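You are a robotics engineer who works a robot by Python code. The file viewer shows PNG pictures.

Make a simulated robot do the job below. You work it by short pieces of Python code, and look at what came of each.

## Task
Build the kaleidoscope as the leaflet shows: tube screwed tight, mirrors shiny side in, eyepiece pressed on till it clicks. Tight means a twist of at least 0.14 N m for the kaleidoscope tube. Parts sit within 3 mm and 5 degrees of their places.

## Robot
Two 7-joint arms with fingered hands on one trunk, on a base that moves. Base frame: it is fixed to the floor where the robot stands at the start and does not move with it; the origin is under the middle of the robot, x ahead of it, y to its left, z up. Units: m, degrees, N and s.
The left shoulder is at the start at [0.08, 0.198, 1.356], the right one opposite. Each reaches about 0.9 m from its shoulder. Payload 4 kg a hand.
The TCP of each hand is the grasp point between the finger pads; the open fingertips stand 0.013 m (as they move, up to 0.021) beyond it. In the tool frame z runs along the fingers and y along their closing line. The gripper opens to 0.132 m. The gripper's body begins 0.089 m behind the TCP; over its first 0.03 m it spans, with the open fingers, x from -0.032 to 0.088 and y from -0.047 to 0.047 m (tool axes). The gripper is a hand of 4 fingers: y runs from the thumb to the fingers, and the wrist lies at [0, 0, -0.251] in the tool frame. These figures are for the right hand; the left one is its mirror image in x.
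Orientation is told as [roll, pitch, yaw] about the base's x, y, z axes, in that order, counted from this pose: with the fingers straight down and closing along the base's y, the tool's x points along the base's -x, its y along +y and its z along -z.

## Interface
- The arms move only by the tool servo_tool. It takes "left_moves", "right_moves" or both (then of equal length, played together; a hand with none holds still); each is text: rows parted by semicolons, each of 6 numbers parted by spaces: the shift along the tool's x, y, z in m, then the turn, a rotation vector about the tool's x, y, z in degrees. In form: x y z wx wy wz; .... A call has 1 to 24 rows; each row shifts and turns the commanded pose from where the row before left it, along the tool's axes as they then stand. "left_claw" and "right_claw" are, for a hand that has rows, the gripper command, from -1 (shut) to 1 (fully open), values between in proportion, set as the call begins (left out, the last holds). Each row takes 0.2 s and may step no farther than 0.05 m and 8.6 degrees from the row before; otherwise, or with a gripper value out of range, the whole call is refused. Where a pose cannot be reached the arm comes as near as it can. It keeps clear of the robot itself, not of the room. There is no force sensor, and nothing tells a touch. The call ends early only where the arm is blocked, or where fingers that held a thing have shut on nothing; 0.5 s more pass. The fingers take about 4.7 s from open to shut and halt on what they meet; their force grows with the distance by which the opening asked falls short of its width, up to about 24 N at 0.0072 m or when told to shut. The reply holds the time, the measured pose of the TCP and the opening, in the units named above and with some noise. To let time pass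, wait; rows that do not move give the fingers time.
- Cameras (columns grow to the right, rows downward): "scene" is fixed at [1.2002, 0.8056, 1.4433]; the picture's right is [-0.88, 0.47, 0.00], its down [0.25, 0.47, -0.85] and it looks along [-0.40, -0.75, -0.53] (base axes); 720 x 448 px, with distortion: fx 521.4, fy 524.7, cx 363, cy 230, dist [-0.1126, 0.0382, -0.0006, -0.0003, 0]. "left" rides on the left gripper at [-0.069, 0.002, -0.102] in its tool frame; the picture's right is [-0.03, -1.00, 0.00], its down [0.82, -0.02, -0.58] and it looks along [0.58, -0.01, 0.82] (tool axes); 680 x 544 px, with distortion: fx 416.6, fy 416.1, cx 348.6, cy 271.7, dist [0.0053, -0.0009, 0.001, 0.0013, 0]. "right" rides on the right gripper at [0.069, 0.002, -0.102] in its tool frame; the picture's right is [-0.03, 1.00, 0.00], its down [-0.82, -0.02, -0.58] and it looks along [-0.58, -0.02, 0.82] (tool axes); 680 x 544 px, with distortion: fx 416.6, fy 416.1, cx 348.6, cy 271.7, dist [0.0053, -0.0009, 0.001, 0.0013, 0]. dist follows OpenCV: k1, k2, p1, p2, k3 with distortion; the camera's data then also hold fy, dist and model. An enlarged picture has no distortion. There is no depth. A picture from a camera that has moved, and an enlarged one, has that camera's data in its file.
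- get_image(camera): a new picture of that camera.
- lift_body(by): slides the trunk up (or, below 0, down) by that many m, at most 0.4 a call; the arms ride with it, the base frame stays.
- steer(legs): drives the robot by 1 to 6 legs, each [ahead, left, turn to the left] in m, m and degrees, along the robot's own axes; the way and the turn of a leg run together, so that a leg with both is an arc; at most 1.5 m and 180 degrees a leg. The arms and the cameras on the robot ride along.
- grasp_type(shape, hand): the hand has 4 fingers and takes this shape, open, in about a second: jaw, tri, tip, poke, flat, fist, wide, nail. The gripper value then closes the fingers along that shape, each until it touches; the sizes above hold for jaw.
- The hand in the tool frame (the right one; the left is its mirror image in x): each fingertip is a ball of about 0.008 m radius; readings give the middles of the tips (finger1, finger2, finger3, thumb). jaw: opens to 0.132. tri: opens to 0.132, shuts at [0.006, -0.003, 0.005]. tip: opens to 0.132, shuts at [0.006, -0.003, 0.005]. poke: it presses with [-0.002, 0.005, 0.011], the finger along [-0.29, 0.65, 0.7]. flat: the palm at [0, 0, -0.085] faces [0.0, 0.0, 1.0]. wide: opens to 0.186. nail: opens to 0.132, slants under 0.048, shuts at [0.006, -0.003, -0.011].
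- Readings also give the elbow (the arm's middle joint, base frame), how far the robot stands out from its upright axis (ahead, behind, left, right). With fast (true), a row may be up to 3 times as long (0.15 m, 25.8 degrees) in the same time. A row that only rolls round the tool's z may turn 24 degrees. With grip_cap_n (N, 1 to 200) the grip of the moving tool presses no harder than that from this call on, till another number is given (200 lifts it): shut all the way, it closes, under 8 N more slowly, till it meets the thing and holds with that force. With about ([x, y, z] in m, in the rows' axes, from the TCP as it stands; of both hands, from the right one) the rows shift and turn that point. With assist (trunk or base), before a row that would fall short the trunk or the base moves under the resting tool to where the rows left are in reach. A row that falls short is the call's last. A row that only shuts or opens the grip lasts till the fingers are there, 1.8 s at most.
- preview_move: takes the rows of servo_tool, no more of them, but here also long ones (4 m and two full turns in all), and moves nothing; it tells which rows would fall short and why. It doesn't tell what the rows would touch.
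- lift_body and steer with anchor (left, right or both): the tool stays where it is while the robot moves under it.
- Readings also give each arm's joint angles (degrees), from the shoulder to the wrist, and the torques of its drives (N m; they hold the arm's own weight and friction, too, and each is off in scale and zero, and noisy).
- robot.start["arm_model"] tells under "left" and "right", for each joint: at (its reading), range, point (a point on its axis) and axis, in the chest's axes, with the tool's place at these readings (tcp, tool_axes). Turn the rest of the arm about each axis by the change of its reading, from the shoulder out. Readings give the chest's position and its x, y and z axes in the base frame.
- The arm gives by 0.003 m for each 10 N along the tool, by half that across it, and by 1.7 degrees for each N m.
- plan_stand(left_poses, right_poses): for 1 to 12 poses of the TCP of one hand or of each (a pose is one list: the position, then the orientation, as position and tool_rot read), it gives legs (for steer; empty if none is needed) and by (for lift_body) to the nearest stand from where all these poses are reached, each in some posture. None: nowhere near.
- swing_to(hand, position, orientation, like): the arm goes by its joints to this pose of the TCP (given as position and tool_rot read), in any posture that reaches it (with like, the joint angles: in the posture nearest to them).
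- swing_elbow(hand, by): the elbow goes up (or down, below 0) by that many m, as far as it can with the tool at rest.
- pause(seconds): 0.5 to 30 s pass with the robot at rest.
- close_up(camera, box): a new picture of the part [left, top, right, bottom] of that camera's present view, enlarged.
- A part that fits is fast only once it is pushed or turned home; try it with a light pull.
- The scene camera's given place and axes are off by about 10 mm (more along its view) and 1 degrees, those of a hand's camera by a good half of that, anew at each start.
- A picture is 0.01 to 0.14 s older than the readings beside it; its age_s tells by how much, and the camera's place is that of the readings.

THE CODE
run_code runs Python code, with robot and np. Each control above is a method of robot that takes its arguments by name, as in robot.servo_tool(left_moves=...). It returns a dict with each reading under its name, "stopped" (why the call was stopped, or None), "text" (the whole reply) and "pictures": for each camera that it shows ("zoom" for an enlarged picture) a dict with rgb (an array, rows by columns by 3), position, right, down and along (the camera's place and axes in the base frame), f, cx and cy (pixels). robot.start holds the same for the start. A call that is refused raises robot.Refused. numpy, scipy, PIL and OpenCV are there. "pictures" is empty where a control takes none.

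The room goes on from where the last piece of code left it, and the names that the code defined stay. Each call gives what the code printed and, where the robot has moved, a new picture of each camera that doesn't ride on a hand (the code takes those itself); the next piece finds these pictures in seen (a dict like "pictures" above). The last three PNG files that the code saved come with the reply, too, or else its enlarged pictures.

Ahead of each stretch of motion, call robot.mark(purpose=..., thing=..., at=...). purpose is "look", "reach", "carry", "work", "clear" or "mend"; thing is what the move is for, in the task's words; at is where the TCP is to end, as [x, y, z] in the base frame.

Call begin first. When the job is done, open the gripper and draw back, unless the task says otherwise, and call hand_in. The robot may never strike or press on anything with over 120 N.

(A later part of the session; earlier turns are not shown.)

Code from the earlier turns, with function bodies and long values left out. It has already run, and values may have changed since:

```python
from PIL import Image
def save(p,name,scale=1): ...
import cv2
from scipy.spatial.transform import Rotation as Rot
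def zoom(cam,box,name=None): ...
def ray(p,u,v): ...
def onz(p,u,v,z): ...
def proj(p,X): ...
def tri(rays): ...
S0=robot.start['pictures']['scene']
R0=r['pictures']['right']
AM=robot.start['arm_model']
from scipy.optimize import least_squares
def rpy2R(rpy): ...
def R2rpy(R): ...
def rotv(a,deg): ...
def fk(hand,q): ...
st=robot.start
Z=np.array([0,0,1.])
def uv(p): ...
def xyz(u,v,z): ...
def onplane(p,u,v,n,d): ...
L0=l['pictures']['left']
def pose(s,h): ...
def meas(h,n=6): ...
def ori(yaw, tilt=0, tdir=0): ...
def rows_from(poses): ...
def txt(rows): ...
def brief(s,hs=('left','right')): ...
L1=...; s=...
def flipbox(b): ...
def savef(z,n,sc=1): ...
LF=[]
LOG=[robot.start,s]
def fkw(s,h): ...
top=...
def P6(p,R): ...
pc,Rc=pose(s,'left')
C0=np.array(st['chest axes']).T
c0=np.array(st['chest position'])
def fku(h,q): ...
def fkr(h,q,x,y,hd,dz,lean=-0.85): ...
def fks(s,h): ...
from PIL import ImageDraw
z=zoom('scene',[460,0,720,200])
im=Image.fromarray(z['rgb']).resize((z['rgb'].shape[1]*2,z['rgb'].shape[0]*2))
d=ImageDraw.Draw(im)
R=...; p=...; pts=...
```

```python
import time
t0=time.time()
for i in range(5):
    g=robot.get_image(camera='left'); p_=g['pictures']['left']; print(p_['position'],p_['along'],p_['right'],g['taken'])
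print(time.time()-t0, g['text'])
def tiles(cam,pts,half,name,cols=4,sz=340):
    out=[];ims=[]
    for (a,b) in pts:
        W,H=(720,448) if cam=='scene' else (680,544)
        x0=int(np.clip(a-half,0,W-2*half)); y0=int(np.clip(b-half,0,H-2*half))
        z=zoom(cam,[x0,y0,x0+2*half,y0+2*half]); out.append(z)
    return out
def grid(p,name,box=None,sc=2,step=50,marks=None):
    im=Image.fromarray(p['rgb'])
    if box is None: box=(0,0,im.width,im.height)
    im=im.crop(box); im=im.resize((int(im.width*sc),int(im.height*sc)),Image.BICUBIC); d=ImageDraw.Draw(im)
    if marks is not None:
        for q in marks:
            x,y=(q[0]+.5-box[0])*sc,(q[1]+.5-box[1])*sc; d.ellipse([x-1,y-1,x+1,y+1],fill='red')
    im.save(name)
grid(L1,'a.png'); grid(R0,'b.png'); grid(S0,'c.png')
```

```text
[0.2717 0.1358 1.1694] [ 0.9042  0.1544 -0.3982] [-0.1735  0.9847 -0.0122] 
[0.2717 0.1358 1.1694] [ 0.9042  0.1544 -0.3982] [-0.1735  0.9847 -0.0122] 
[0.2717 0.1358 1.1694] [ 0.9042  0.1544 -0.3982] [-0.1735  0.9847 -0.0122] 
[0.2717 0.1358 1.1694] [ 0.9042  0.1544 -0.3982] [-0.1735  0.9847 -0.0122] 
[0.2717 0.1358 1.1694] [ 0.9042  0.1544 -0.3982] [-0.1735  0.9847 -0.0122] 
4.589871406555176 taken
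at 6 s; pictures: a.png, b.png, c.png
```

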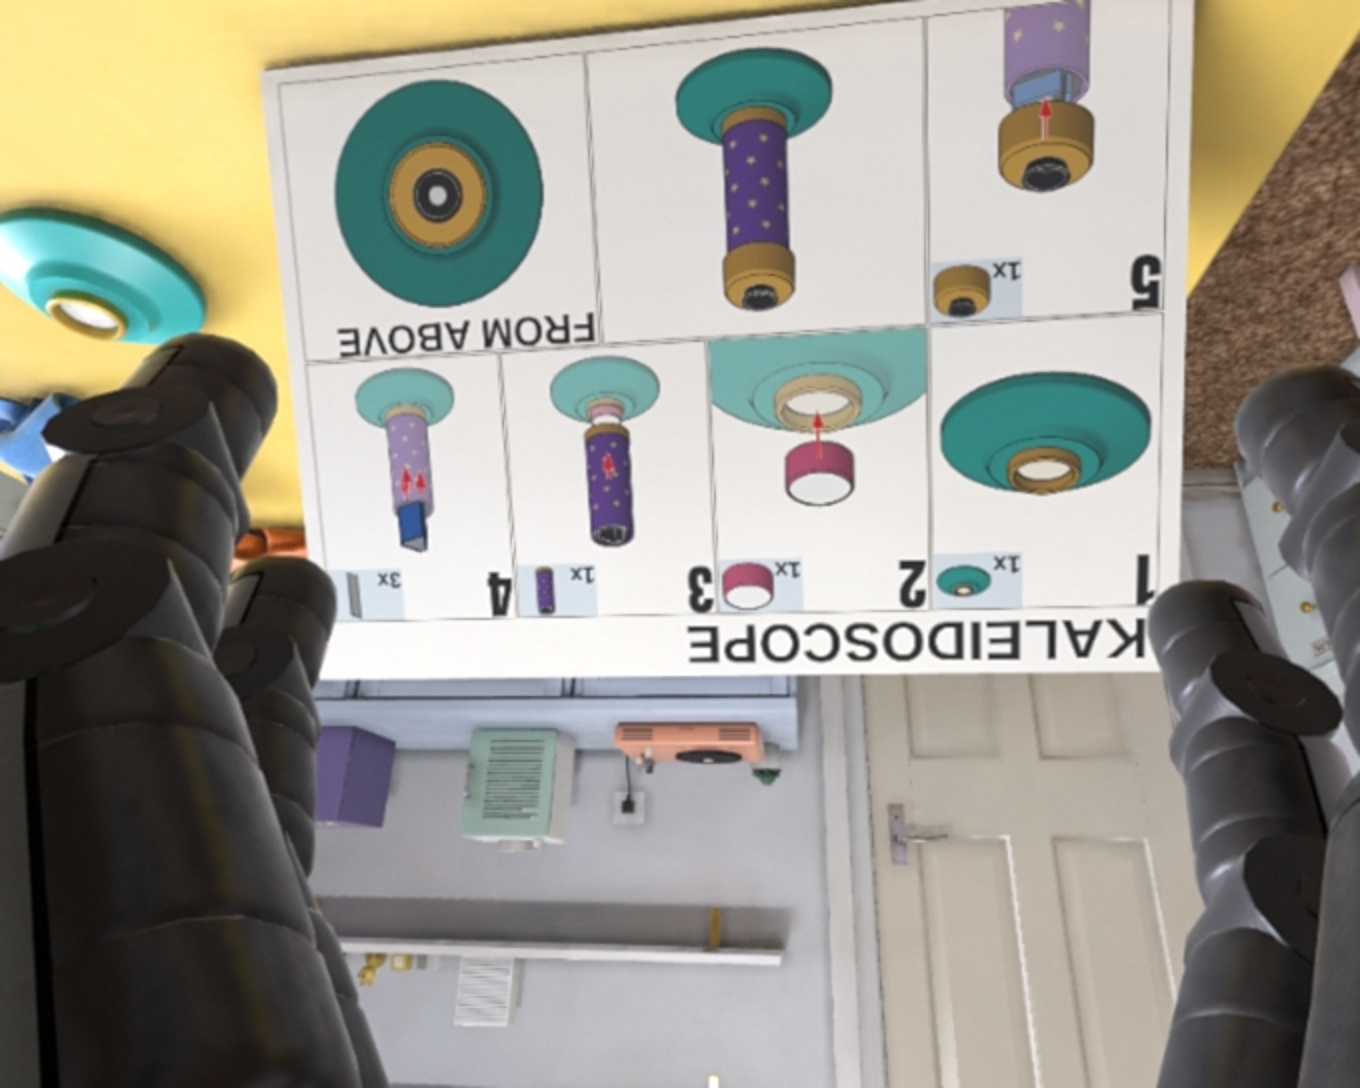

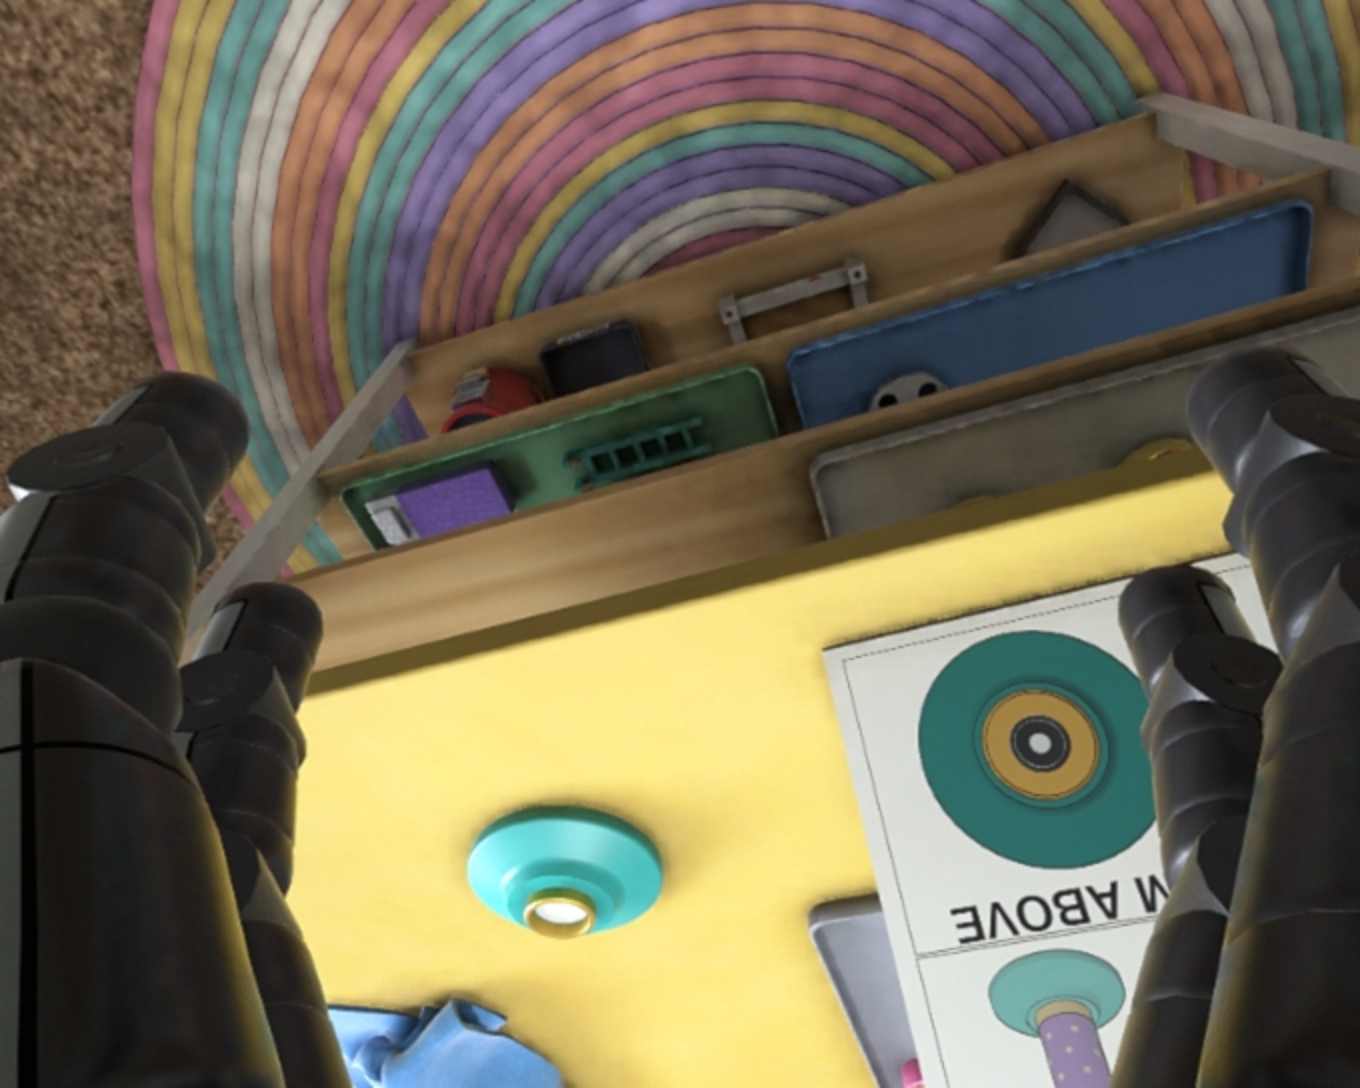

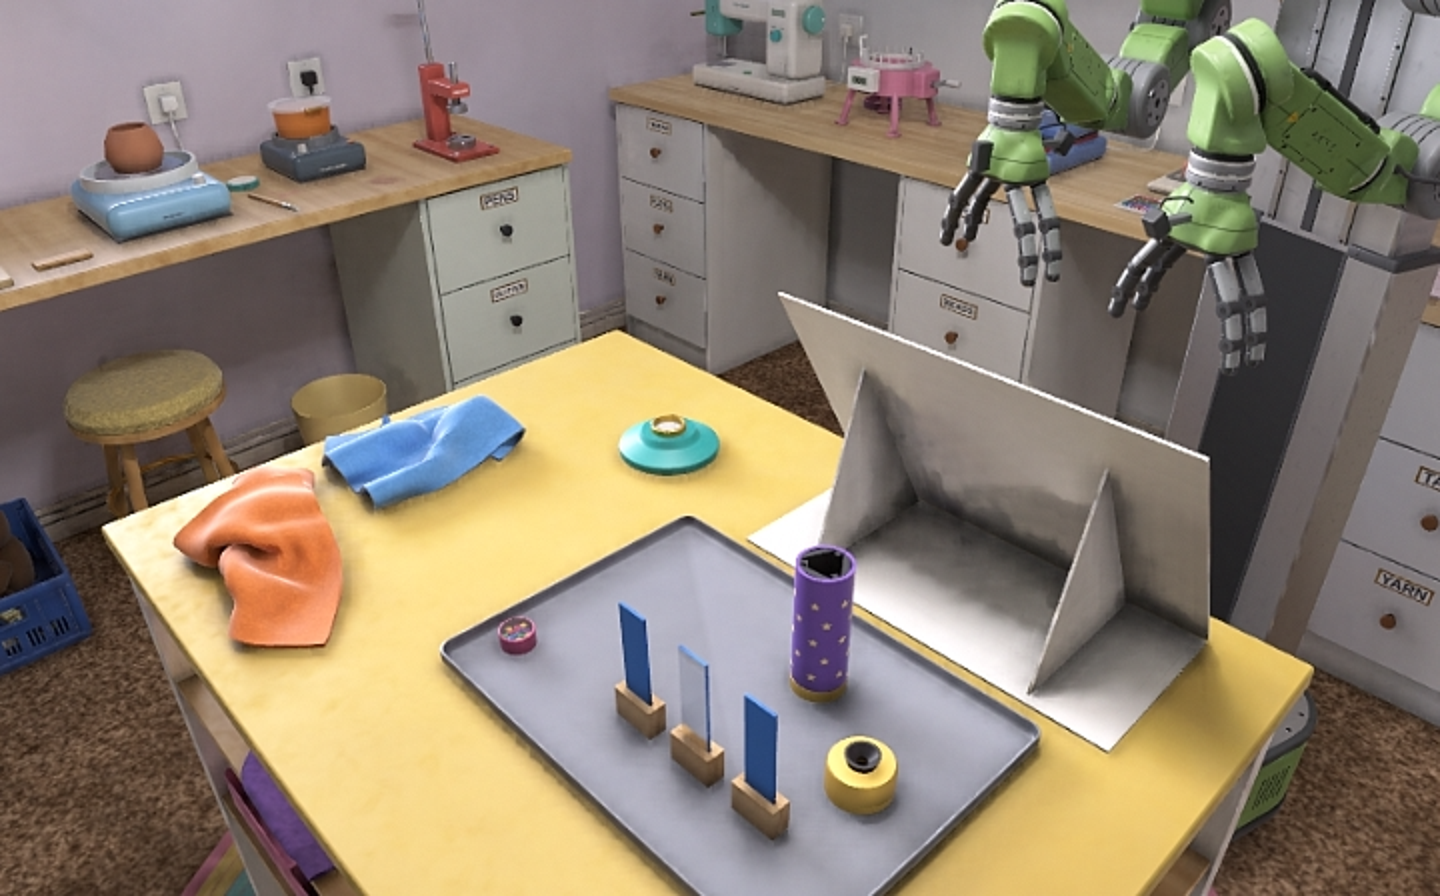

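```python
class BA:
    def __init__(s): s.P={};s.pri={};s.obs={}
    def par(s,n,v,sig=None,force=False):
        if n in s.P and not force: return
        v=np.atleast_1d(np.array(v,float)); s.P[n]=v.copy(); s.pri[n]=(v.copy(),np.broadcast_to(np.array(1e3 if sig is None else sig,float),v.shape).copy())
    def solve(s,free=None,obs=None,loss='soft_l1',verbose=True):
        names=list(s.P) if free is None else free
        ob=list(s.obs) if obs is None else obs
        ix=np.cumsum([0]+[len(s.P[n]) for n in names])
        def un(x):
            P=dict(s.P)
            for i,n in enumerate(names): P[n]=x[ix[i]:ix[i+1]]
            return P
        def f(x):
            P=un(x)
            return np.concatenate([np.atleast_1d(s.obs[o](P)).ravel() for o in ob]+[(P[n]-s.pri[n][0])/s.pri[n][1] for n in names])
        r=least_squares(f,np.concatenate([s.P[n] for n in names]),loss=loss,f_scale=2.0,x_scale='jac',max_nfev=40)
        s.P=un(r.x.copy()); sd=np.sqrt(np.diag(np.linalg.pinv(r.jac.T@r.jac))); s.sd={n:sd[ix[i]:ix[i+1]] for i,n in enumerate(names)}
        if verbose: print({o:round(float(np.sqrt(np.mean(np.square(s.obs[o](s.P))))),2) for o in ob})
ba=BA()
ba.par('scene',np.zeros(6),[.01,.01,.02,.017,.017,.017]); ba.par('left',np.zeros(6),[.005]*3+[.01]*3); ba.par('right',np.zeros(6),[.005]*3+[.01]*3)
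def camRt(pic,P=None):
    P=ba.P if P is None else P
    if '_M' not in pic:
        M=np.array([pic['right'],pic['down'],pic['along']]).T; u_,_,vt=np.linalg.svd(M); pic['_M']=u_@vt
    M=pic['_M']; c=P[pic['cam']]
    if pic.get('nz') in P: c=c+P[pic['nz']]
    return M@cv2.Rodrigues(np.array(c[3:]))[0],np.array(pic['position'])+M@c[:3]
def fix(pic,P=None):
    M,t=camRt(pic,P); q=dict(pic); q.pop('_M'); q.update(position=t,right=M[:,0],down=M[:,1],along=M[:,2]); return q
def norm_pts(p,uvs):
    fx=p['f']; fy=p.get('fy',fx); K=np.array([[fx,0,p['cx']],[0,fy,p['cy']],[0,0,1.]])
    d=np.array(p['dist']) if 'dist' in p else np.zeros(5)
    return cv2.undistortPoints(np.array(uvs,float).reshape(-1,1,2),K,d).reshape(-1,2)
def nproj(pic,P,X):
    M,t=camRt(pic,P); Cc=(np.atleast_2d(X)-t)@M; return Cc[:,:2]/Cc[:,2:]
def o_pts(pic,uvs,fn,sig):
    n=norm_pts(pic,uvs); return lambda P:(nproj(pic,P,fn(P))-n)*pic['f']/sig
def o_line(pic,uvs,fn,sig):
    n=norm_pts(pic,uvs)
    def g(P):
        a,b=nproj(pic,P,fn(P)); d=(b-a)/np.linalg.norm(b-a); return ((n-a)@np.array([-d[1],d[0]]))*pic['f']/sig
    return g
def zoom(cam,box,name=None,nz=None):
    z=robot.close_up(camera=cam,box=[int(round(b)) for b in box])['pictures']['zoom']; z['cam']=cam; z['nz']=nz
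    if name: save(z,name)
    return z
def pic(cam,nz=None):
    p=robot.get_image(camera=cam)['pictures'][cam]; p['cam']=cam; p['nz']=nz; return p
S0['cam']='scene';R0['cam']='right';L1['cam']='left';L0['cam']='left'; ZH=z; ZH['cam']='scene'
h2=lambda a:np.array(a,float)/2-0.5
def toolpts(s,h,pts): p,R=pose(s,h); return np.array(pts)@R.T+p
T4=lambda sx:[[sx*.018,-.074,.005],[-sx*.018,-.074,.005],[sx*.018,.074,.005],[-sx*.018,.074,.005]]
XR=toolpts(s,'right',T4(-1)); XL=toolpts(s,'left',[[.018,.074,.005],[-.018,.074,.005],[.018,-.074,.005],[-.018,-.074,.005]])
ba.obs['sR']=o_pts(ZH,h2([(264,557),(314,547),(438,642),(492,631)]),lambda P:XR,1.5)
ba.obs['sL']=o_pts(ZH,h2([(589,486),(624,515),(897,581),(924,605)]),lambda P:XL,1.5)
XL0=toolpts(st,'left',T4(-1))
ba.obs['sL0']=o_pts(S0,h2([(1116,310),(1141,302),(1230,367),(1256,357)]),lambda P:XL0,1.0)
XLc=toolpts(s,'left',[[-.018,.074,.005],[.018,.074,.005],[-.018,-.074,.005],[.018,-.074,.005]])
ba.obs['Lf']=o_pts(L1,h2([(210,392),(282,605),(1305,423),(1203,628)]),lambda P:XLc,2.5)
XRc=toolpts(st,'right',T4(1))
ba.obs['Rf']=o_pts(R0,h2([(181,431),(268,631),(1253,407),(1173,613)]),lambda P:XRc,2.5)
ba.par('collar0',[0.765,-0.178,0.834]); ba.par('tab',[0.8,np.radians(16.5),0.51,1.24,-0.68,0.32]); ba.par('leaf',[0.563,0.71,0.7475,-0.2,0.225,1.063]); ba.par('dot',[0.6,0.05,0.86])
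def T(P,u,v,z=None):
    a=P['tab'][1]; return np.array([u*np.cos(a)-v*np.sin(a),u*np.sin(a)+v*np.cos(a),P['tab'][0] if z is None else z])
ba.obs['cS']=o_pts(S0,[(300+353.5/720*72-1-.5,195+ (150/450)*45+2.5-.5)],lambda P:P['collar0'],.7)
ba.obs['cR']=o_pts(R0,h2([(560,917)]),lambda P:P['collar0'],.8)
ba.obs['cL']=o_pts(L1,h2([(85,317)]),lambda P:P['collar0'],1)
ba.obs['tS']=o_pts(S0,h2([(617,330),(102,526),(1313,667)]),lambda P:[T(P,P['tab'][2],P['tab'][4]),T(P,P['tab'][3],P['tab'][4]),T(P,P['tab'][2],P['tab'][5])],.8)
ba.obs['tR']=o_line(R0,h2([(310,696),(1214,471)]),lambda P:[T(P,P['tab'][2],-.4),T(P,P['tab'][2],0)],1)
ba.obs['tL']=o_line(L1,h2([(1190,298),(1358,38)]),lambda P:[T(P,.6,P['tab'][5]),T(P,.9,P['tab'][5])],1)
ba.obs['lS']=o_pts(S0,h2([(779,292),(1210,458),(748,539),(1108,750)]),lambda P:[T(P,P['leaf'][1],P['leaf'][3],P['leaf'][5]),T(P,P['leaf'][1],P['leaf'][4],P['leaf'][5]),T(P,P['leaf'][2],P['leaf'][3])+Z*.002,T(P,P['leaf'][2],P['leaf'][4])+Z*.002],.8)
ba.obs['lL']=o_line(L1,h2([(322,680),(1155,672)]),lambda P:[T(P,P['leaf'][1],v,P['leaf'][5]) for v in(-.2,.2)],1)
ba.obs['lcL']=o_pts(L1,h2([(263,72)]),lambda P:T(P,P['leaf'][0],P['leaf'][3])+Z*.003,1.5)
ba.obs['lcR']=o_pts(R0,h2([(823,650)]),lambda P:T(P,P['leaf'][0],P['leaf'][3])+Z*.003,1.5)
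ba.obs['leR']=o_line(R0,h2([(927,1085)]),lambda P:[T(P,P['leaf'][0],P['leaf'][3])+Z*.003,T(P,P['leaf'][1],P['leaf'][3],P['leaf'][5])],1)
ba.obs['leL']=o_line(L1,h2([(1194,10),(1181,570)]),lambda P:[T(P,P['leaf'][0],P['leaf'][4])+Z*.003,T(P,P['leaf'][1],P['leaf'][4],P['leaf'][5])],1)
ba.obs['dL']=o_pts(L1,h2([(437.5,195)]),lambda P:P['dot'],.7); ba.obs['dR']=o_pts(R0,h2([(1040,743)]),lambda P:P['dot'],.7)
ba.solve()
for n in ba.P: print(n,ba.P[n].round(4),ba.sd[n].round(4))
TZ=ba.P['tab'][0]; TH=ba.P['tab'][1]; U=np.array([np.cos(TH),np.sin(TH),0]); V=np.array([-np.sin(TH),np.cos(TH),0])
Sf=fix(S0)
for n,(u,v) in dict(base=(334,226),tube=(409,341),eye=(430,395),bead=(259,320),m1=(320,361),m2=(348,385),m3=(380,411)).items(): print(n,uv(onz(Sf,u,v,TZ+.003)))
print('legs',uv(onz(fix(R0),207,170,0.005)),uv(onz(fix(R0),569,50,0.005)),uv(onz(fix(R0),579,46,0.005)))
```

```text
{'sR': 0.49, 'sL': 1.07, 'sL0': 0.88, 'Lf': 0.47, 'Rf': 0.34, 'cS': 0.38, 'cR': 0.34, 'cL': 0.33, 'tS': 0.63, 'tR': 0.76, 'tL': 0.38, 'lS': 0.85, 'lL': 0.48, 'lcL': 0.58, 'lcR': 0.39, 'leR': 0.75, 'leL': 0.22, 'dL': 0.15, 'dR': 0.15}
scene [ 0.0026 -0.0019  0.0063  0.0074 -0.0088 -0.0016] [0.0056 0.0037 0.0042 0.0027 0.0041 0.003 ]
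left [-0.0069 -0.0027  0.0038 -0.0082 -0.0069 -0.0068] [0.0008 0.0008 0.0006 0.0048 0.004  0.0026]
right [-0.001  -0.0005  0.0024  0.0087 -0.0063 -0.0009] [0.0011 0.0008 0.0006 0.0048 0.0063 0.0032]
collar0 [ 0.7653 -0.1869  0.8354] [0.0024 0.0024 0.0021]
tab [ 0.7988  0.2871  0.507   1.2441 -0.7153  0.3045] [0.0017 0.0041 0.0018 0.0043 0.0045 0.0028]
leaf [ 0.5541  0.7     0.7397 -0.2022  0.2195  1.065 ] [0.0022 0.0027 0.0028 0.0022 0.0027 0.0013]
dot [0.5937 0.0513 0.8595] [0.0021 0.0013 0.0023]
base [ 0.6878 -0.389   0.8018]
tube [ 0.8493 -0.0033  0.8018]
eye [0.9158 0.1011 0.8018]
bead [ 1.0085 -0.2322  0.8018]
m1 [ 0.9927 -0.0748  0.8018]
m2 [ 0.9941 -0.0035  0.8018]
m3 [0.994  0.0683 0.8018]
legs [ 0.5519 -0.6863  0.005 ] [0.554 0.272 0.005] [0.5525 0.2943 0.005 ]
at 6 s; pictures: none, as the robot has not moved
```

```python
def _rod(a,t):
    return cv2.Rodrigues(a*t)[0]
AX={h:[np.array(a)/np.linalg.norm(a) for a in AM[h]['axis']] for h in AM}; PT={h:np.array(AM[h]['point']) for h in AM}
def fk(hand,q):
    m=AM[hand]; R=np.eye(3); t=np.zeros(3); pts=[]
    for i in range(7):
        p=PT[hand][i]; pts.append(R@p+t)
        Ri=_rod(AX[hand][i],np.radians(q[i]-m['at'][i])); t=R@(p-Ri@p)+t; R=R@Ri
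    return R@np.array(m['tcp'])+t, R@np.array(m['tool_axes']).T, np.array(pts)
def ik(h,p,R,stand,dz,q0,q3=None,w=1e-4):
    rg=np.array(AM[h]['range'],float); q0=np.clip(np.array(q0,float),rg[:,0]+.01,rg[:,1]-.01)
    def f(q):
        pp,RR,_=fkr(h,q,*stand,dz)
        e=[(pp-p)*100,cv2.Rodrigues(RR@R.T)[0].ravel()*30,w*(q-q0)]
        if q3 is not None: e.append([0.002*(q[2]-q3)])
        return np.concatenate(e)
    r=least_squares(f,q0,bounds=(rg[:,0],rg[:,1]),max_nfev=60)
    return r.x,np.linalg.norm(r.fun[:3])/100,np.degrees(np.linalg.norm(r.fun[3:6])/30)
lf=ba.P['leaf']
LEAF=np.array([xyz(lf[0]+(lf[1]-lf[0])*a,v,TZ+(lf[5]-TZ)*a) for a in np.linspace(0,1,25) for v in np.linspace(lf[3],lf[4],43)])
from scipy.spatial import cKDTree
LT=cKDTree(LEAF)
def arm_spheres(p,R,pts):
    S=[]
    for a,b,rr in ((pts[1],pts[2],.065),(pts[2],pts[3],.065),(pts[3],pts[4],.055),(pts[4],pts[5],.055),(pts[5],p-R[:,2]*.09,.055)):
        for t in np.linspace(0,1,8): S.append(np.r_[a+(b-a)*t,rr])
    return np.array(S)
def clear(p,R,pts):
    S=arm_spheres(p,R,pts); return (LT.query(S[:,:3])[0]-S[:,3]).min()
def mkstand(u,v,rel): c=xyz(u,v,0); return (c[0],c[1],np.degrees(TH)+rel)
A0=np.degrees(TH)
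tg=dict(bead=(xyz(1.0085,-.232,.82),ori(180)),tube=(xyz(.849,-.003,.905),ori(196)),eye=(xyz(.916,.101,.825),ori(196)),m3=(xyz(.994,.068,.9),ori(106)))
for stand in (mkstand(.24,-.16,-55),mkstand(.24,-.2,-55)):
  print('stand',np.round(stand,3),'sh',uv(fkr('left',[0]*7,*stand,0)[2][1]),uv(fkr('right',[0]*7,*stand,0)[2][1]))
  for n,(p,R) in tg.items():
    for dz in (-.15,-.1,-.05,0,.07):
        o=[]
        for q3 in (-26,20,90):
            q,e,ea=ik('left',p,R,stand,dz,[45,20,20,40,130,100,0],q3)
            o.append('q234 %s cl %.3f'%(q[1:4].round(),clear(*fkr('left',q,*stand,dz))))
        if e<0.002: print(n,dz,'j1 %.0f'%q[0],q[4:].round(),' | '.join(o))
```

```text
stand [  0.275  -0.085 -38.551] sh [ 0.4369 -0.0966  1.3575] [ 0.1134 -0.3231  1.3575]
bead -0.15 j1 42 [145. 109.  52.] q234 [50.  0. 55.] cl -0.055 | q234 [42. 21. 39.] cl -0.059 | q234 [41. 46.  2.] cl -0.022
bead -0.1 j1 42 [149. 100.  56.] q234 [47.  6. 44.] cl -0.054 | q234 [43. 18. 33.] cl -0.043 | q234 [43. 37.  2.] cl 0.014
bead -0.05 j1 42 [153.  89.  61.] q234 [53. -6. 40.] cl -0.007 | q234 [47. 14. 21.] cl 0.018 | q234 [50. 22.  2.] cl 0.058
tube -0.15 j1 68 [105. 164.   2.] q234 [-13.  91.  40.] cl -0.046 | q234 [-13.  91.  40.] cl -0.046 | q234 [-13.  91.  40.] cl -0.046
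tube -0.1 j1 68 [105. 164.   2.] q234 [-10.  72.  56.] cl -0.046 | q234 [-10.  72.  56.] cl -0.046 | q234 [-10.  72.  56.] cl -0.046
tube -0.05 j1 68 [133. 129.  30.] q234 [-3. 47. 74.] cl -0.046 | q234 [-3. 47. 74.] cl -0.046 | q234 [-19.  89.  32.] cl 0.001
tube 0 j1 68 [140. 117.  37.] q234 [ 9. 15. 91.] cl -0.040 | q234 [ 1. 34. 78.] cl -0.030 | q234 [-19.  85.  29.] cl 0.023
tube 0.07 j1 68 [146. 105.  43.] q234 [ 6. 17. 80.] cl -0.001 | q234 [-3. 36. 66.] cl 0.010 | q234 [-15.  73.  29.] cl 0.044
eye -0.15 j1 78 [140. 117.  28.] q234 [26. 24. 65.] cl -0.061 | q234 [22. 35. 56.] cl -0.052 | q234 [15. 77.  3.] cl -0.053
eye -0.1 j1 78 [144. 108.  32.] q234 [28. 15. 67.] cl -0.051 | q234 [21. 31. 54.] cl -0.052 | q234 [15. 70.  4.] cl -0.032
eye -0.05 j1 78 [145. 107.  33.] q234 [28. 11. 63.] cl -0.051 | q234 [21. 27. 50.] cl -0.048 | q234 [15. 55. 18.] cl -0.028
eye 0 j1 78 [153.  90.  40.] q234 [25. 19. 47.] cl -0.037 | q234 [24. 20. 46.] cl -0.036 | q234 [21. 52.  2.] cl 0.015
eye 0.07 j1 78 [158.  76.  46.] q234 [ 44. -17.  50.] cl 0.007 | q234 [36.  2. 39.] cl 0.010 | q234 [34. 28.  2.] cl 0.056
m3 -0.15 j1 72 [136. 123. -60.] q234 [43. 28. 42.] cl -0.053 | q234 [45. 23. 47.] cl -0.056 | q234 [41. 56.  2.] cl 0.004
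m3 -0.1 j1 72 [141. 115. -55.] q234 [40. 26. 40.] cl -0.033 | q234 [40. 27. 40.] cl -0.032 | q234 [39. 52.  2.] cl 0.035
m3 -0.05 j1 72 [146. 106. -51.] q234 [39. 24. 36.] cl 0.006 | q234 [39. 25. 35.] cl 0.007 | q234 [39. 46.  2.] cl 0.069
m3 0 j1 72 [150.  97. -46.] q234 [41. 21. 29.] cl 0.054 | q234 [41. 21. 29.] cl 0.054 | q234 [42. 36.  2.] cl 0.098
m3 0.07 j1 72 [155.  85. -41.] q234 [57. -8. 28.] cl 0.110 | q234 [56.  4. 11.] cl 0.131 | q234 [56.  5. 11.] cl 0.131
stand [  0.287  -0.124 -38.551] sh [ 0.4369 -0.1366  1.3575] [ 0.1134 -0.3631  1.3575]
bead -0.15 j1 46 [144. 110.  47.] q234 [39. 24. 40.] cl -0.060 | q234 [39. 22. 42.] cl -0.059 | q234 [37. 50.  2.] cl -0.025
bead -0.1 j1 46 [148. 101.  52.] q234 [ 52. -11.  59.] cl -0.053 | q234 [39. 20. 36.] cl -0.054 | q234 [39. 42.  2.] cl 0.009
bead -0.05 j1 46 [152.  91.  56.] q234 [51. -8. 47.] cl -0.023 | q234 [43. 13. 30.] cl -0.006 | q234 [45. 29.  2.] cl 0.050
bead 0 j1 46 [155.  84.  59.] q234 [ 67. -20.  23.] cl 0.077 | q234 [59. -4. 15.] cl 0.077 | q234 [59. -3. 14.] cl 0.077
tube -0.15 j1 73 [105. 164.  -3.] q234 [-9. 88. 39.] cl -0.047 | q234 [-9. 88. 39.] cl -0.047 | q234 [-9. 88. 39.] cl -0.047
tube -0.1 j1 73 [105. 164.  -3.] q234 [-7. 69. 56.] cl -0.047 | q234 [-7. 69. 56.] cl -0.047 | q234 [-7. 69. 56.] cl -0.047
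tube -0.05 j1 73 [115. 152.   7.] q234 [ 1. 43. 74.] cl -0.047 | q234 [ 1. 43. 74.] cl -0.047 | q234 [-5. 56. 63.] cl -0.037
tube 0 j1 73 [139. 118.  31.] q234 [ 8. 22. 84.] cl -0.035 | q234 [-1. 40. 70.] cl -0.024 | q234 [-15.  81.  29.] cl 0.021
tube 0.07 j1 73 [147. 103.  39.] q234 [ 7. 18. 77.] cl 0.000 | q234 [ 3. 28. 70.] cl 0.005 | q234 [-12.  73.  24.] cl 0.048
eye -0.15 j1 82 [140. 117.  23.] q234 [36. 10. 70.] cl -0.059 | q234 [26. 32. 53.] cl -0.052 | q234 [20. 69.  6.] cl -0.048
eye -0.1 j1 82 [141. 115.  24.] q234 [26. 28. 50.] cl -0.050 | q234 [25. 29. 50.] cl -0.050 | q234 [19. 56. 19.] cl -0.046
eye -0.05 j1 82 [149.  98.  33.] q234 [27. 23. 47.] cl -0.048 | q234 [26. 24. 46.] cl -0.048 | q234 [23. 56.  2.] cl -0.001
eye 0 j1 82 [153.  89.  37.] q234 [39. -6. 57.] cl -0.036 | q234 [29. 20. 38.] cl -0.022 | q234 [28. 44.  2.] cl 0.022
eye 0.07 j1 82 [158.  75.  42.] q234 [46. -7. 33.] cl 0.029 | q234 [42.  5. 22.] cl 0.038 | q234 [45. 12.  7.] cl 0.060
m3 -0.15 j1 75 [138. 121. -63.] q234 [53.  9. 52.] cl -0.061 | q234 [48. 23. 40.] cl -0.050 | q234 [47. 49.  2.] cl 0.009
m3 -0.1 j1 75 [142. 113. -58.] q234 [54. -2. 56.] cl -0.039 | q234 [45. 22. 37.] cl -0.021 | q234 [45. 45.  2.] cl 0.042
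m3 -0.05 j1 75 [147. 104. -53.] q234 [47. 13. 39.] cl 0.010 | q234 [45. 19. 33.] cl 0.019 | q234 [46. 38.  2.] cl 0.077
m3 0 j1 75 [151.  94. -49.] q234 [ 60. -17.  48.] cl 0.047 | q234 [47. 18. 21.] cl 0.077 | q234 [50. 26.  2.] cl 0.108
at 6 s; pictures: none, as the robot has not moved
```

```python
stand=mkstand(.238,-.18,-55); print(stand)
x,y,hd=s['robot x, y, heading']; th=np.radians(stand[2]-hd)
dv=(rotv(Z,-hd)@np.array([stand[0]-x,stand[1]-y,0]))[:2]
Vm=np.array([[np.sin(th),-(1-np.cos(th))],[1-np.cos(th),np.sin(th)]])/th
leg=np.linalg.solve(Vm,dv); print(leg)
robot.mark(purpose='reach',thing='bead cell',at=[float(a) for a in xyz(1.0085,-.232,.82)])
s=robot.steer(legs=[[float(leg[0]),float(leg[1]),float(np.degrees(th))]]); brief(s); LOG.append(s)
print(s['chest axes'],s['stands out'])
L2=pic('left'); R2=pic('right'); s2=s
save(L2,'l.png'); save(R2,'r.png')
for h in('left','right'):
    p,R,pts=fks(s,h); print((p-s[h+'_position']).round(4),R2rpy(R).round(1),uv(pts[1]))
```

```text
(np.float64(0.27922878235588305), np.float64(-0.10523918996291669), np.float64(-38.550733651179925))
[ 0.30499904 -0.005279  ]
t 8.9 stopped None robot [0.2796, -0.1036, -38.1] chest [0.2786, -0.1037, 1.3612]
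left [0.6746, -0.2224, 1.1172] [0.0, 30.8, 150.8] w 0.1319 q [-19.8, -41.8, 66.5, 122.2, 88.7, 164.7, 32.5] tau [-1.81, 2.34, 8.25, 5.56, -0.42, -0.15, 0.19] elb [0.4606, 0.0122, 1.0944]
right [0.5176, -0.4105, 1.0136] [0.2, 0.1, -38.4] w 0.1321 q [-19.6, -44.7, 91.8, 70.9, 106.1, 163.6, 35.8] tau [0.81, 5.75, 13.52, 6.21, -0.1, 0.19, 0.07] elb [0.2479, -0.3165, 1.1492]
[[0.7845, -0.6201, -0.0018], [0.6201, 0.7845, 0.0006], [0.001, -0.0016, 1.0]] [0.44, 0.275, 0.306, 0.309]
[-0.0095  0.0128  0.005 ] [  0.2  31.7 151.1] [ 0.4352 -0.1135  1.3601]
[-0.0082  0.0107  0.0037] [  0.   -0.9 -38.2] [ 0.1135 -0.3426  1.3601]
at 9 s; pictures: scene, l.png, r.png
```

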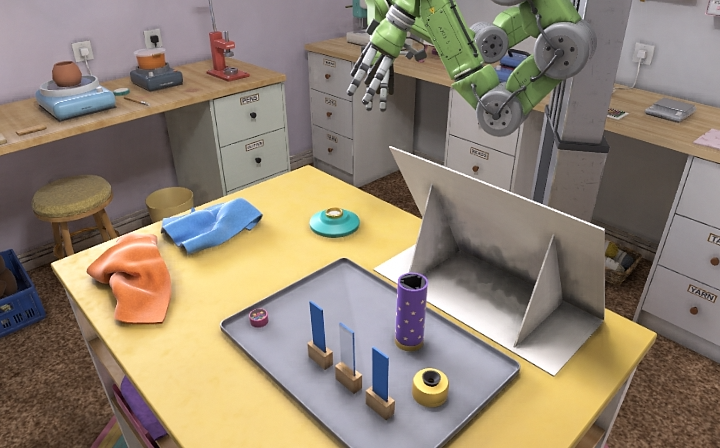

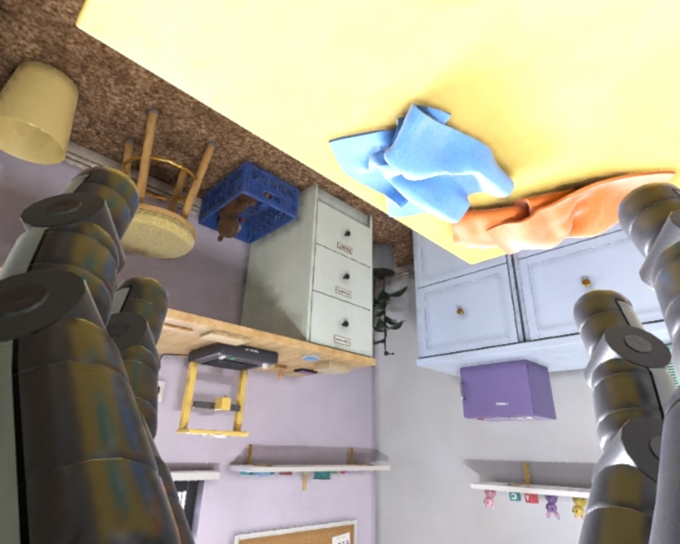

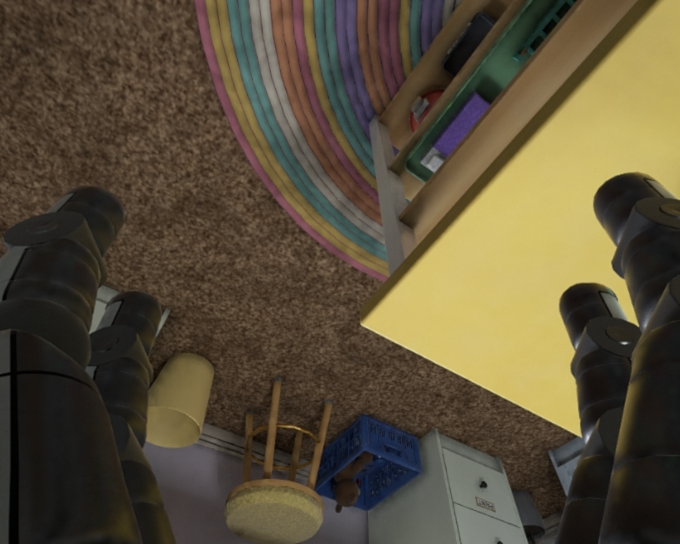

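```python
fkr.__defaults__=(-0.05,)
for h in('left','right'):
    p,R,pts=fks(s,h); print((p-s[h+'_position']).round(4),R2rpy(R).round(1),uv(pts[1]))
from scipy.interpolate import PchipInterpolator
def curve(W,step=0.035,astep=7.5,n=None,ease=0.35,ofn=None):
    """W: waypoints [x,y,z,yaw,tilt,tdir]; smooth curve sampled with soft start and end"""
    ofn=ofn or (lambda w:ori(*w[3:6]))
    W=np.array(W,float)
    seg=[max(np.linalg.norm(b[:3]-a[:3])/step,np.linalg.norm(b[3:5]-a[3:5])/astep,1e-3) for a,b in zip(W[:-1],W[1:])]
    t=np.r_[0,np.cumsum(seg)]; f=PchipInterpolator(t,W); tt=np.linspace(0,t[-1],300); D=f(tt)
    Rs=Rot.from_matrix(np.array([ofn(w) for w in D])); da=np.degrees((Rs[:-1].inv()*Rs[1:]).magnitude())
    L=np.r_[0,np.cumsum(np.maximum(np.linalg.norm(np.diff(D[:,:3],axis=0),axis=1)/step,da/astep)+1e-9)]
    if n is None: n=max(1,int(np.ceil(L[-1]+(1.2 if ease and L[-1]>1 else 0))))
    w=np.ones(n)
    if ease and n>2: w[0]=w[-1]=0.5
    sN=np.r_[0,np.cumsum(w)]/w.sum()*L[-1]
    return [(w_[:3],ofn(w_)) for w_ in f(np.interp(sN,L,tt))]
def sim(h,poses,s,dz=None,show=True,q=None):
    stand=s['robot x, y, heading']; dz=s['chest position'][2]-1.3586 if dz is None else dz
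    q=np.array(s[h+'_joint angles']) if q is None else q; out=[]
    for p,R in poses[1:]:
        q,e,ea=ik(h,p,R,stand,dz,q,w=2e-3)
        c=clear(*fkr(h,q,*stand,dz)); cw=worst(h,p,R,stand,dz,q)
        out.append((c,cw,e))
        if show: print(uv(p).round(3),q.round(),'cl %.3f worst %.3f best %.3f err %.4f %.1f'%(c,*cw,e,ea))
    return q
def worst(h,p,R,stand,dz,q):
    wr=fkr(h,q,*stand,dz)[2][5]; cs=[]
    for q3 in (0,20,40,60,80,95):
        def f(x):
            qq=q.copy(); qq[1],qq[2],qq[3]=x[0],q3,x[1]; return fkr(h,qq,*stand,dz)[2][5]-wr
        r=least_squares(f,[np.clip(q[1],-60,120),np.clip(q[3],40,140)],bounds=([-66,2],[124,147]),max_nfev=15,x_scale=30)
        if np.linalg.norm(r.fun)<0.003:
            qq=q.copy(); qq[1],qq[2],qq[3]=r.x[0],q3,r.x[1]; cs.append(clear(p,R,fkr(h,qq,*stand,dz)[2]))
    return (min(cs),max(cs)) if cs else (np.nan,np.nan)
pl,Rl=pose(s,'left')
W=[[*pl,150.8,30.8,-29.2],[*xyz(.86,-.42,1.10),165,10,-29.2],[*xyz(.99,-.27,1.04),182,0,-29.2],[*xyz(1.0085,-.232,.92),186,0,-29.2]]
ps=curve(W,step=.04); print(len(ps))
sim('left',ps,s,dz=0.07)
```

```text
[ 0.0028  0.0031 -0.0003] [  0.   30.9 151. ] [ 0.4463 -0.129   1.3591]
[ 0.003   0.002  -0.0015] [  0.   -0.1 -38.2] [ 0.1245 -0.3581  1.3591]
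18
[ 0.603 -0.41   1.117] [-15. -31.  42. 129. 107. 148.  47.] cl 0.191 worst 0.172 best 0.199 err 0.0000 0.0
[ 0.64  -0.419  1.117] [ -7. -27.  46. 120. 110. 151.  40.] cl 0.180 worst 0.147 best 0.190 err 0.0000 0.0
[ 0.679 -0.426  1.116] [  0. -22.  50. 111. 111. 154.  34.] cl 0.161 worst 0.129 best 0.187 err 0.0000 0.0
[ 0.717 -0.43   1.114] [  6. -16.  51. 102. 111. 157.  29.] cl 0.144 worst 0.111 best 0.189 err 0.0000 0.0
[ 0.756 -0.432  1.111] [ 10.  -9.  50.  93. 111. 159.  26.] cl 0.129 worst 0.095 best 0.177 err 0.0000 0.0
[ 0.795 -0.431  1.108] [ 14.  -1.  48.  85. 111. 161.  23.] cl 0.114 worst 0.081 best 0.172 err 0.0000 0.0
[ 0.833 -0.427  1.104] [ 18.   7.  44.  77. 112. 160.  23.] cl 0.102 worst 0.072 best 0.177 err 0.0000 0.0
[ 0.87  -0.416  1.098] [ 21.  16.  39.  71. 112. 159.  24.] cl 0.096 worst 0.070 best 0.193 err 0.0000 0.0
[ 0.9   -0.392  1.091] [ 25.  21.  36.  66. 114. 157.  25.] cl 0.094 worst 0.069 best 0.174 err 0.0000 0.0
[ 0.925 -0.364  1.083] [ 29.  25.  33.  61. 116. 155.  27.] cl 0.094 worst 0.070 best 0.187 err 0.0000 0.0
[ 0.948 -0.334  1.074] [ 33.  28.  31.  57. 119. 151.  29.] cl 0.096 worst 0.073 best 0.149 err 0.0000 0.0
[ 0.969 -0.304  1.062] [ 36.  32.  27.  53. 122. 146.  32.] cl 0.100 worst 0.079 best 0.166 err 0.0000 0.0
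[ 0.988 -0.275  1.044] [ 40.  35.  24.  49. 127. 139.  37.] cl 0.104 worst 0.085 best 0.183 err 0.0000 0.0
[ 0.998 -0.254  1.014] [ 42.  36.  21.  46. 133. 130.  43.] cl 0.101 worst 0.084 best 0.134 err 0.0000 0.0
[ 1.004 -0.242  0.977] [ 43.  38.  17.  42. 139. 120.  49.] cl 0.098 worst 0.084 best 0.142 err 0.0000 0.0
[ 1.008 -0.234  0.939] [ 44.  41.  11.  38. 145. 110.  55.] cl 0.097 worst 0.087 best 0.110 err 0.0000 0.0
[ 1.008 -0.232  0.92 ] [ 44.  44.   8.  34. 147. 104.  57.] cl 0.099 worst 0.092 best 0.115 err 0.0000 0.0
at 9 s; pictures: none, as the robot has not moved
```

```python
claw=lambda w:float(np.clip(2*w/0.132-1,-1,1))
CMD={}
def fl(a): return [round(float(x),4) for x in a]
def run(h,poses,w=None,check=True,**kw):
    global s
    rw=rows_from(poses); a={h+'_moves':txt(rw)}
    if check:
        pv=robot.preview_move(**a)
        if 'every row is in reach' not in pv: print(pv['text']); raise RuntimeError('short')
    if w is not None: a[h+'_claw']=claw(w)
    s=robot.servo_tool(**a,**kw); LOG.append(s); CMD[h]=poses[-1]; brief(s,[h])
    p,R=pose(s,h); print('err mm',((p-poses[-1][0])*1e3).round(1),'deg',Rot.from_matrix(R@poses[-1][1].T).as_rotvec(degrees=True).round(2),'leaflet clearance %.3f'%clear(*fks(s,h)))
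    return s
robot.mark(purpose='reach',thing='bead cell',at=fl(xyz(1.0085,-.232,.82)))
s=robot.lift_body(by=0.07); LOG.append(s); brief(s); print(s['trunk travel left (down, up)'])
pl,Rl=pose(s,'left'); rp=R2rpy(Rl)
W=[[*pl,rp[2],rp[1],rp[2]-180],[*xyz(.86,-.40,1.13),165,10,-29.2],[*xyz(.99,-.265,1.04),182,0,-29.2],[*xyz(1.0085,-.232,.925),186,0,-29.2]]
ps=curve(W,step=.04); ps[0]=(pl,Rl)
run('left',ps,w=0.046)
s3=s; L3=pic('left','n3'); save(L3,'l.png',1.5)
```

```text
t 10.3 stopped None robot [0.2795, -0.1035, -38.1] chest [0.2795, -0.1022, 1.4256]
left [0.6751, -0.2213, 1.1875] [-0.1, 31.0, 150.7] w 0.1319 q [-19.9, -43.3, 69.2, 120.8, 89.6, 163.7, 33.5] tau [-1.28, 1.99, 8.13, 4.9, -0.25, -0.26, 0.2] elb [0.4579, 0.0116, 1.1633]
right [0.5181, -0.4077, 1.0836] [0.1, 0.0, -38.4] w 0.1321 q [-19.6, -45.6, 94.1, 69.5, 106.6, 163.1, 36.3] tau [1.17, 5.78, 13.35, 6.14, -0.01, 0.05, 0.08] elb [0.2453, -0.316, 1.2207]
[-0.835, 0.005]
t 15.0 stopped None robot [0.2795, -0.1035, -38.1] chest [0.2816, -0.1023, 1.4249]
left [1.0297, 0.0667, 0.9247] [0.1, -0.1, -173.8] w 0.046 q [44.8, 44.1, 3.0, 42.2, 145.3, 108.5, 54.9] tau [-1.36, 19.1, 11.16, 6.28, -0.16, 0.03, 0.16] elb [0.7251, 0.0363, 1.2116]
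err mm [-3.2  3.6 -0.3] deg [-0.11  0.09  0.2 ] leaflet clearance 0.084
at 15 s; pictures: scene, l.png
```

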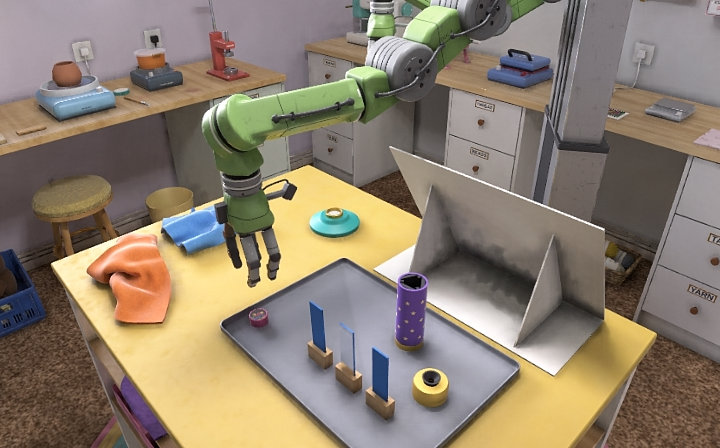

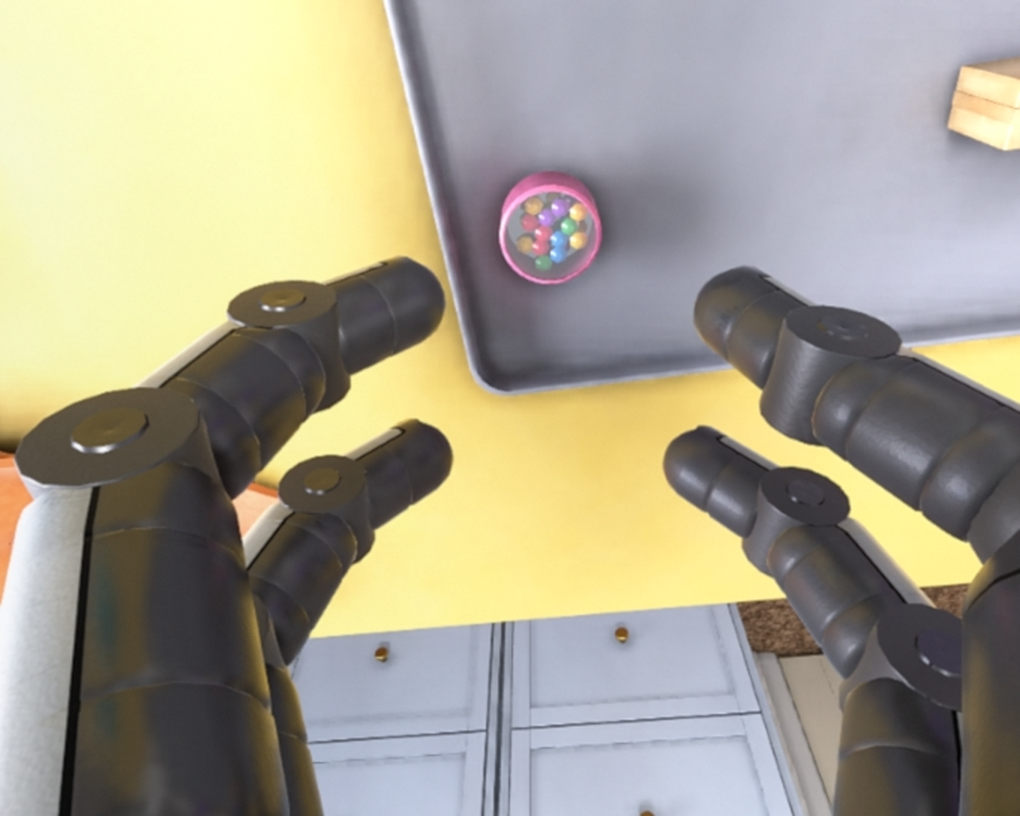

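```python
from scipy.ndimage import map_coordinates, gaussian_filter
def edges(p,pts,nrm,w=6,sig=1.0,mode=None):
    im=gaussian_filter(p['rgb'].astype(float),(sig,sig,0)); ts=np.arange(-w,w+.01,.25); out=[];st_=[]
    for q,n in zip(pts,nrm):
        X=q+ts[:,None]*n
        if X.min()<1 or X[:,0].max()>im.shape[1]-2 or X[:,1].max()>im.shape[0]-2: continue
        pr=np.stack([map_coordinates(im[...,c],[X[:,1],X[:,0]],order=1) for c in range(3)],1)
        g=gaussian_filter(np.gradient(pr,axis=0),(2,0))
        m=np.linalg.norm(g,axis=1) if mode is None else g@np.array(mode,float)
        i=int(np.argmax(m))
        if 0<i<len(ts)-1 and m[i]>0.5:
            d=0.5*(m[i-1]-m[i+1])/(m[i-1]-2*m[i]+m[i+1]-1e-9); out.append(q+(ts[i]+d*.25)*n)
    return np.array(out).reshape(-1,2)
def circ(c,r,a0=0,a1=360,n=48,R=np.eye(3)):
    a=np.radians(np.linspace(a0,a1,n,endpoint=(a1-a0)<360)); return np.array(c)+r*(np.outer(np.cos(a),R[:,0])+np.outer(np.sin(a),R[:,1]))
def circ_edges(p,c,r,a0=0,a1=360,n=48,w=6,mode=None,R=np.eye(3),sig=1.0):
    f=fix(p); q=proj(f,circ(c,r,a0,a1,n,R)); t=proj(f,circ(c,r,a0+.1,a1+.1,n,R))-q; o=proj(f,circ(c,r*1.01,a0,a1,n,R))-q
    nr=np.c_[-t[:,1],t[:,0]]; nr/=np.linalg.norm(nr,axis=1)[:,None]; nr*=np.sign((nr*o).sum(1))[:,None]
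    return edges(p,q,nr,w,sig,mode)
def ell_edges(p,pts,w=4,mode=None,n=60,keep=None):
    (cx,cy),(a,b),an=cv2.fitEllipse(np.array(pts,np.float32)); t=np.linspace(0,2*np.pi,n,endpoint=False); Rm=rotv(Z,an)[:2,:2]
    q=np.c_[a/2*np.cos(t),b/2*np.sin(t)]@Rm.T+[cx,cy]; nr=np.c_[np.cos(t)/a,np.sin(t)/b]@Rm.T; nr/=np.linalg.norm(nr,axis=1)[:,None]
    if keep is not None: k=np.array([keep(x) for x in q]); q,nr=q[k],nr[k]
    return edges(p,q,nr,w,1.0,mode)
def o_circ(p,uvs,fn,sig):
    n=np.c_[norm_pts(p,uvs),np.ones(len(uvs))]; k=np.sqrt(min(1,12/len(uvs)))
    def g(P):
        o=fn(P); c,r=np.array(o[0]),o[1]; ax=Z if len(o)<3 else o[2]
        M,t=camRt(p,P); d=n@M.T; da=d@ax; lam=((c-t)@ax)/da; X=t+d*lam[:,None]-c; rr=np.linalg.norm(X,axis=1); e=X/rr[:,None]
        G=lam[:,None]*(e-np.outer((e*d).sum(1)/da,ax)); gn=np.linalg.norm(G@M[:,:2],axis=1)
        return k*(rr-r)/gn*p['f']/sig
    return g
def o_sph(p,uvs,fn,sig):
    n=np.c_[norm_pts(p,uvs),np.ones(len(uvs))]; n/=np.linalg.norm(n,axis=1)[:,None]; k=np.sqrt(min(1,6/len(uvs)))
    def g(P):
        c,r=fn(P); M,t=camRt(p,P); cc=(c-t)@M; D=np.linalg.norm(cc)
        return k*(np.arccos(n@cc/D)-np.arcsin(r/D))*p['f']/sig
    return g
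def zat(cam,X,half,ref,nz=None):
    q=proj(fix(ref),X).mean(0); W_,H_=(720,448) if cam=='scene' else (680,544); hh=half*H_/W_
    x0=np.clip(q[0]-half,0,W_-2*half); y0=np.clip(q[1]-hh,0,H_-2*hh)
    return zoom(cam,[x0,y0,x0+2*half,y0+2*hh],nz=ref.get('nz'))
def show(p,name,pts=None,curves=(),sc=1.5):
    im=Image.fromarray(p['rgb']); im=im.resize((int(im.width*sc),int(im.height*sc)),Image.BICUBIC); d=ImageDraw.Draw(im); f=fix(p)
    for cv in curves:
        q=(proj(f,np.array(cv))+.5)*sc; d.line([tuple(x) for x in q],fill=(0,255,0),width=1)
    if pts is not None:
        for q in (np.array(pts)+.5)*sc: d.ellipse([q[0]-1,q[1]-1,q[0]+1,q[1]+1],fill='red')
    im.save(name)
ba.par('n3',np.zeros(6),[.0004]*3+[.0012]*3)
print(s3['left_fingertips'])
cb=xyz(1.0085,-.232,.81)
Z3c=zat('left',cb,57,L3); show(Z3c,'a.png',sc=1)
Z3f=zat('left',toolpts(s3,'left',[[0,0,0.005]]),170,L3); show(Z3f,'b.png',sc=1)
Z3s=zat('scene',toolpts(s3,'left',[[0,0,0.045]]),75,S0); show(Z3s,'c.png',proj(fix(Z3s),toolpts(s3,'left',s3['left_fingertips'])),sc=2)
```

```text
[[-0.0179, 0.0309, 0.0056], [0.0183, 0.0309, 0.0052], [0.0189, -0.0309, 0.0054], [-0.0187, -0.0298, 0.0053]]
at 15 s; pictures: a.png, b.png, c.png
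```

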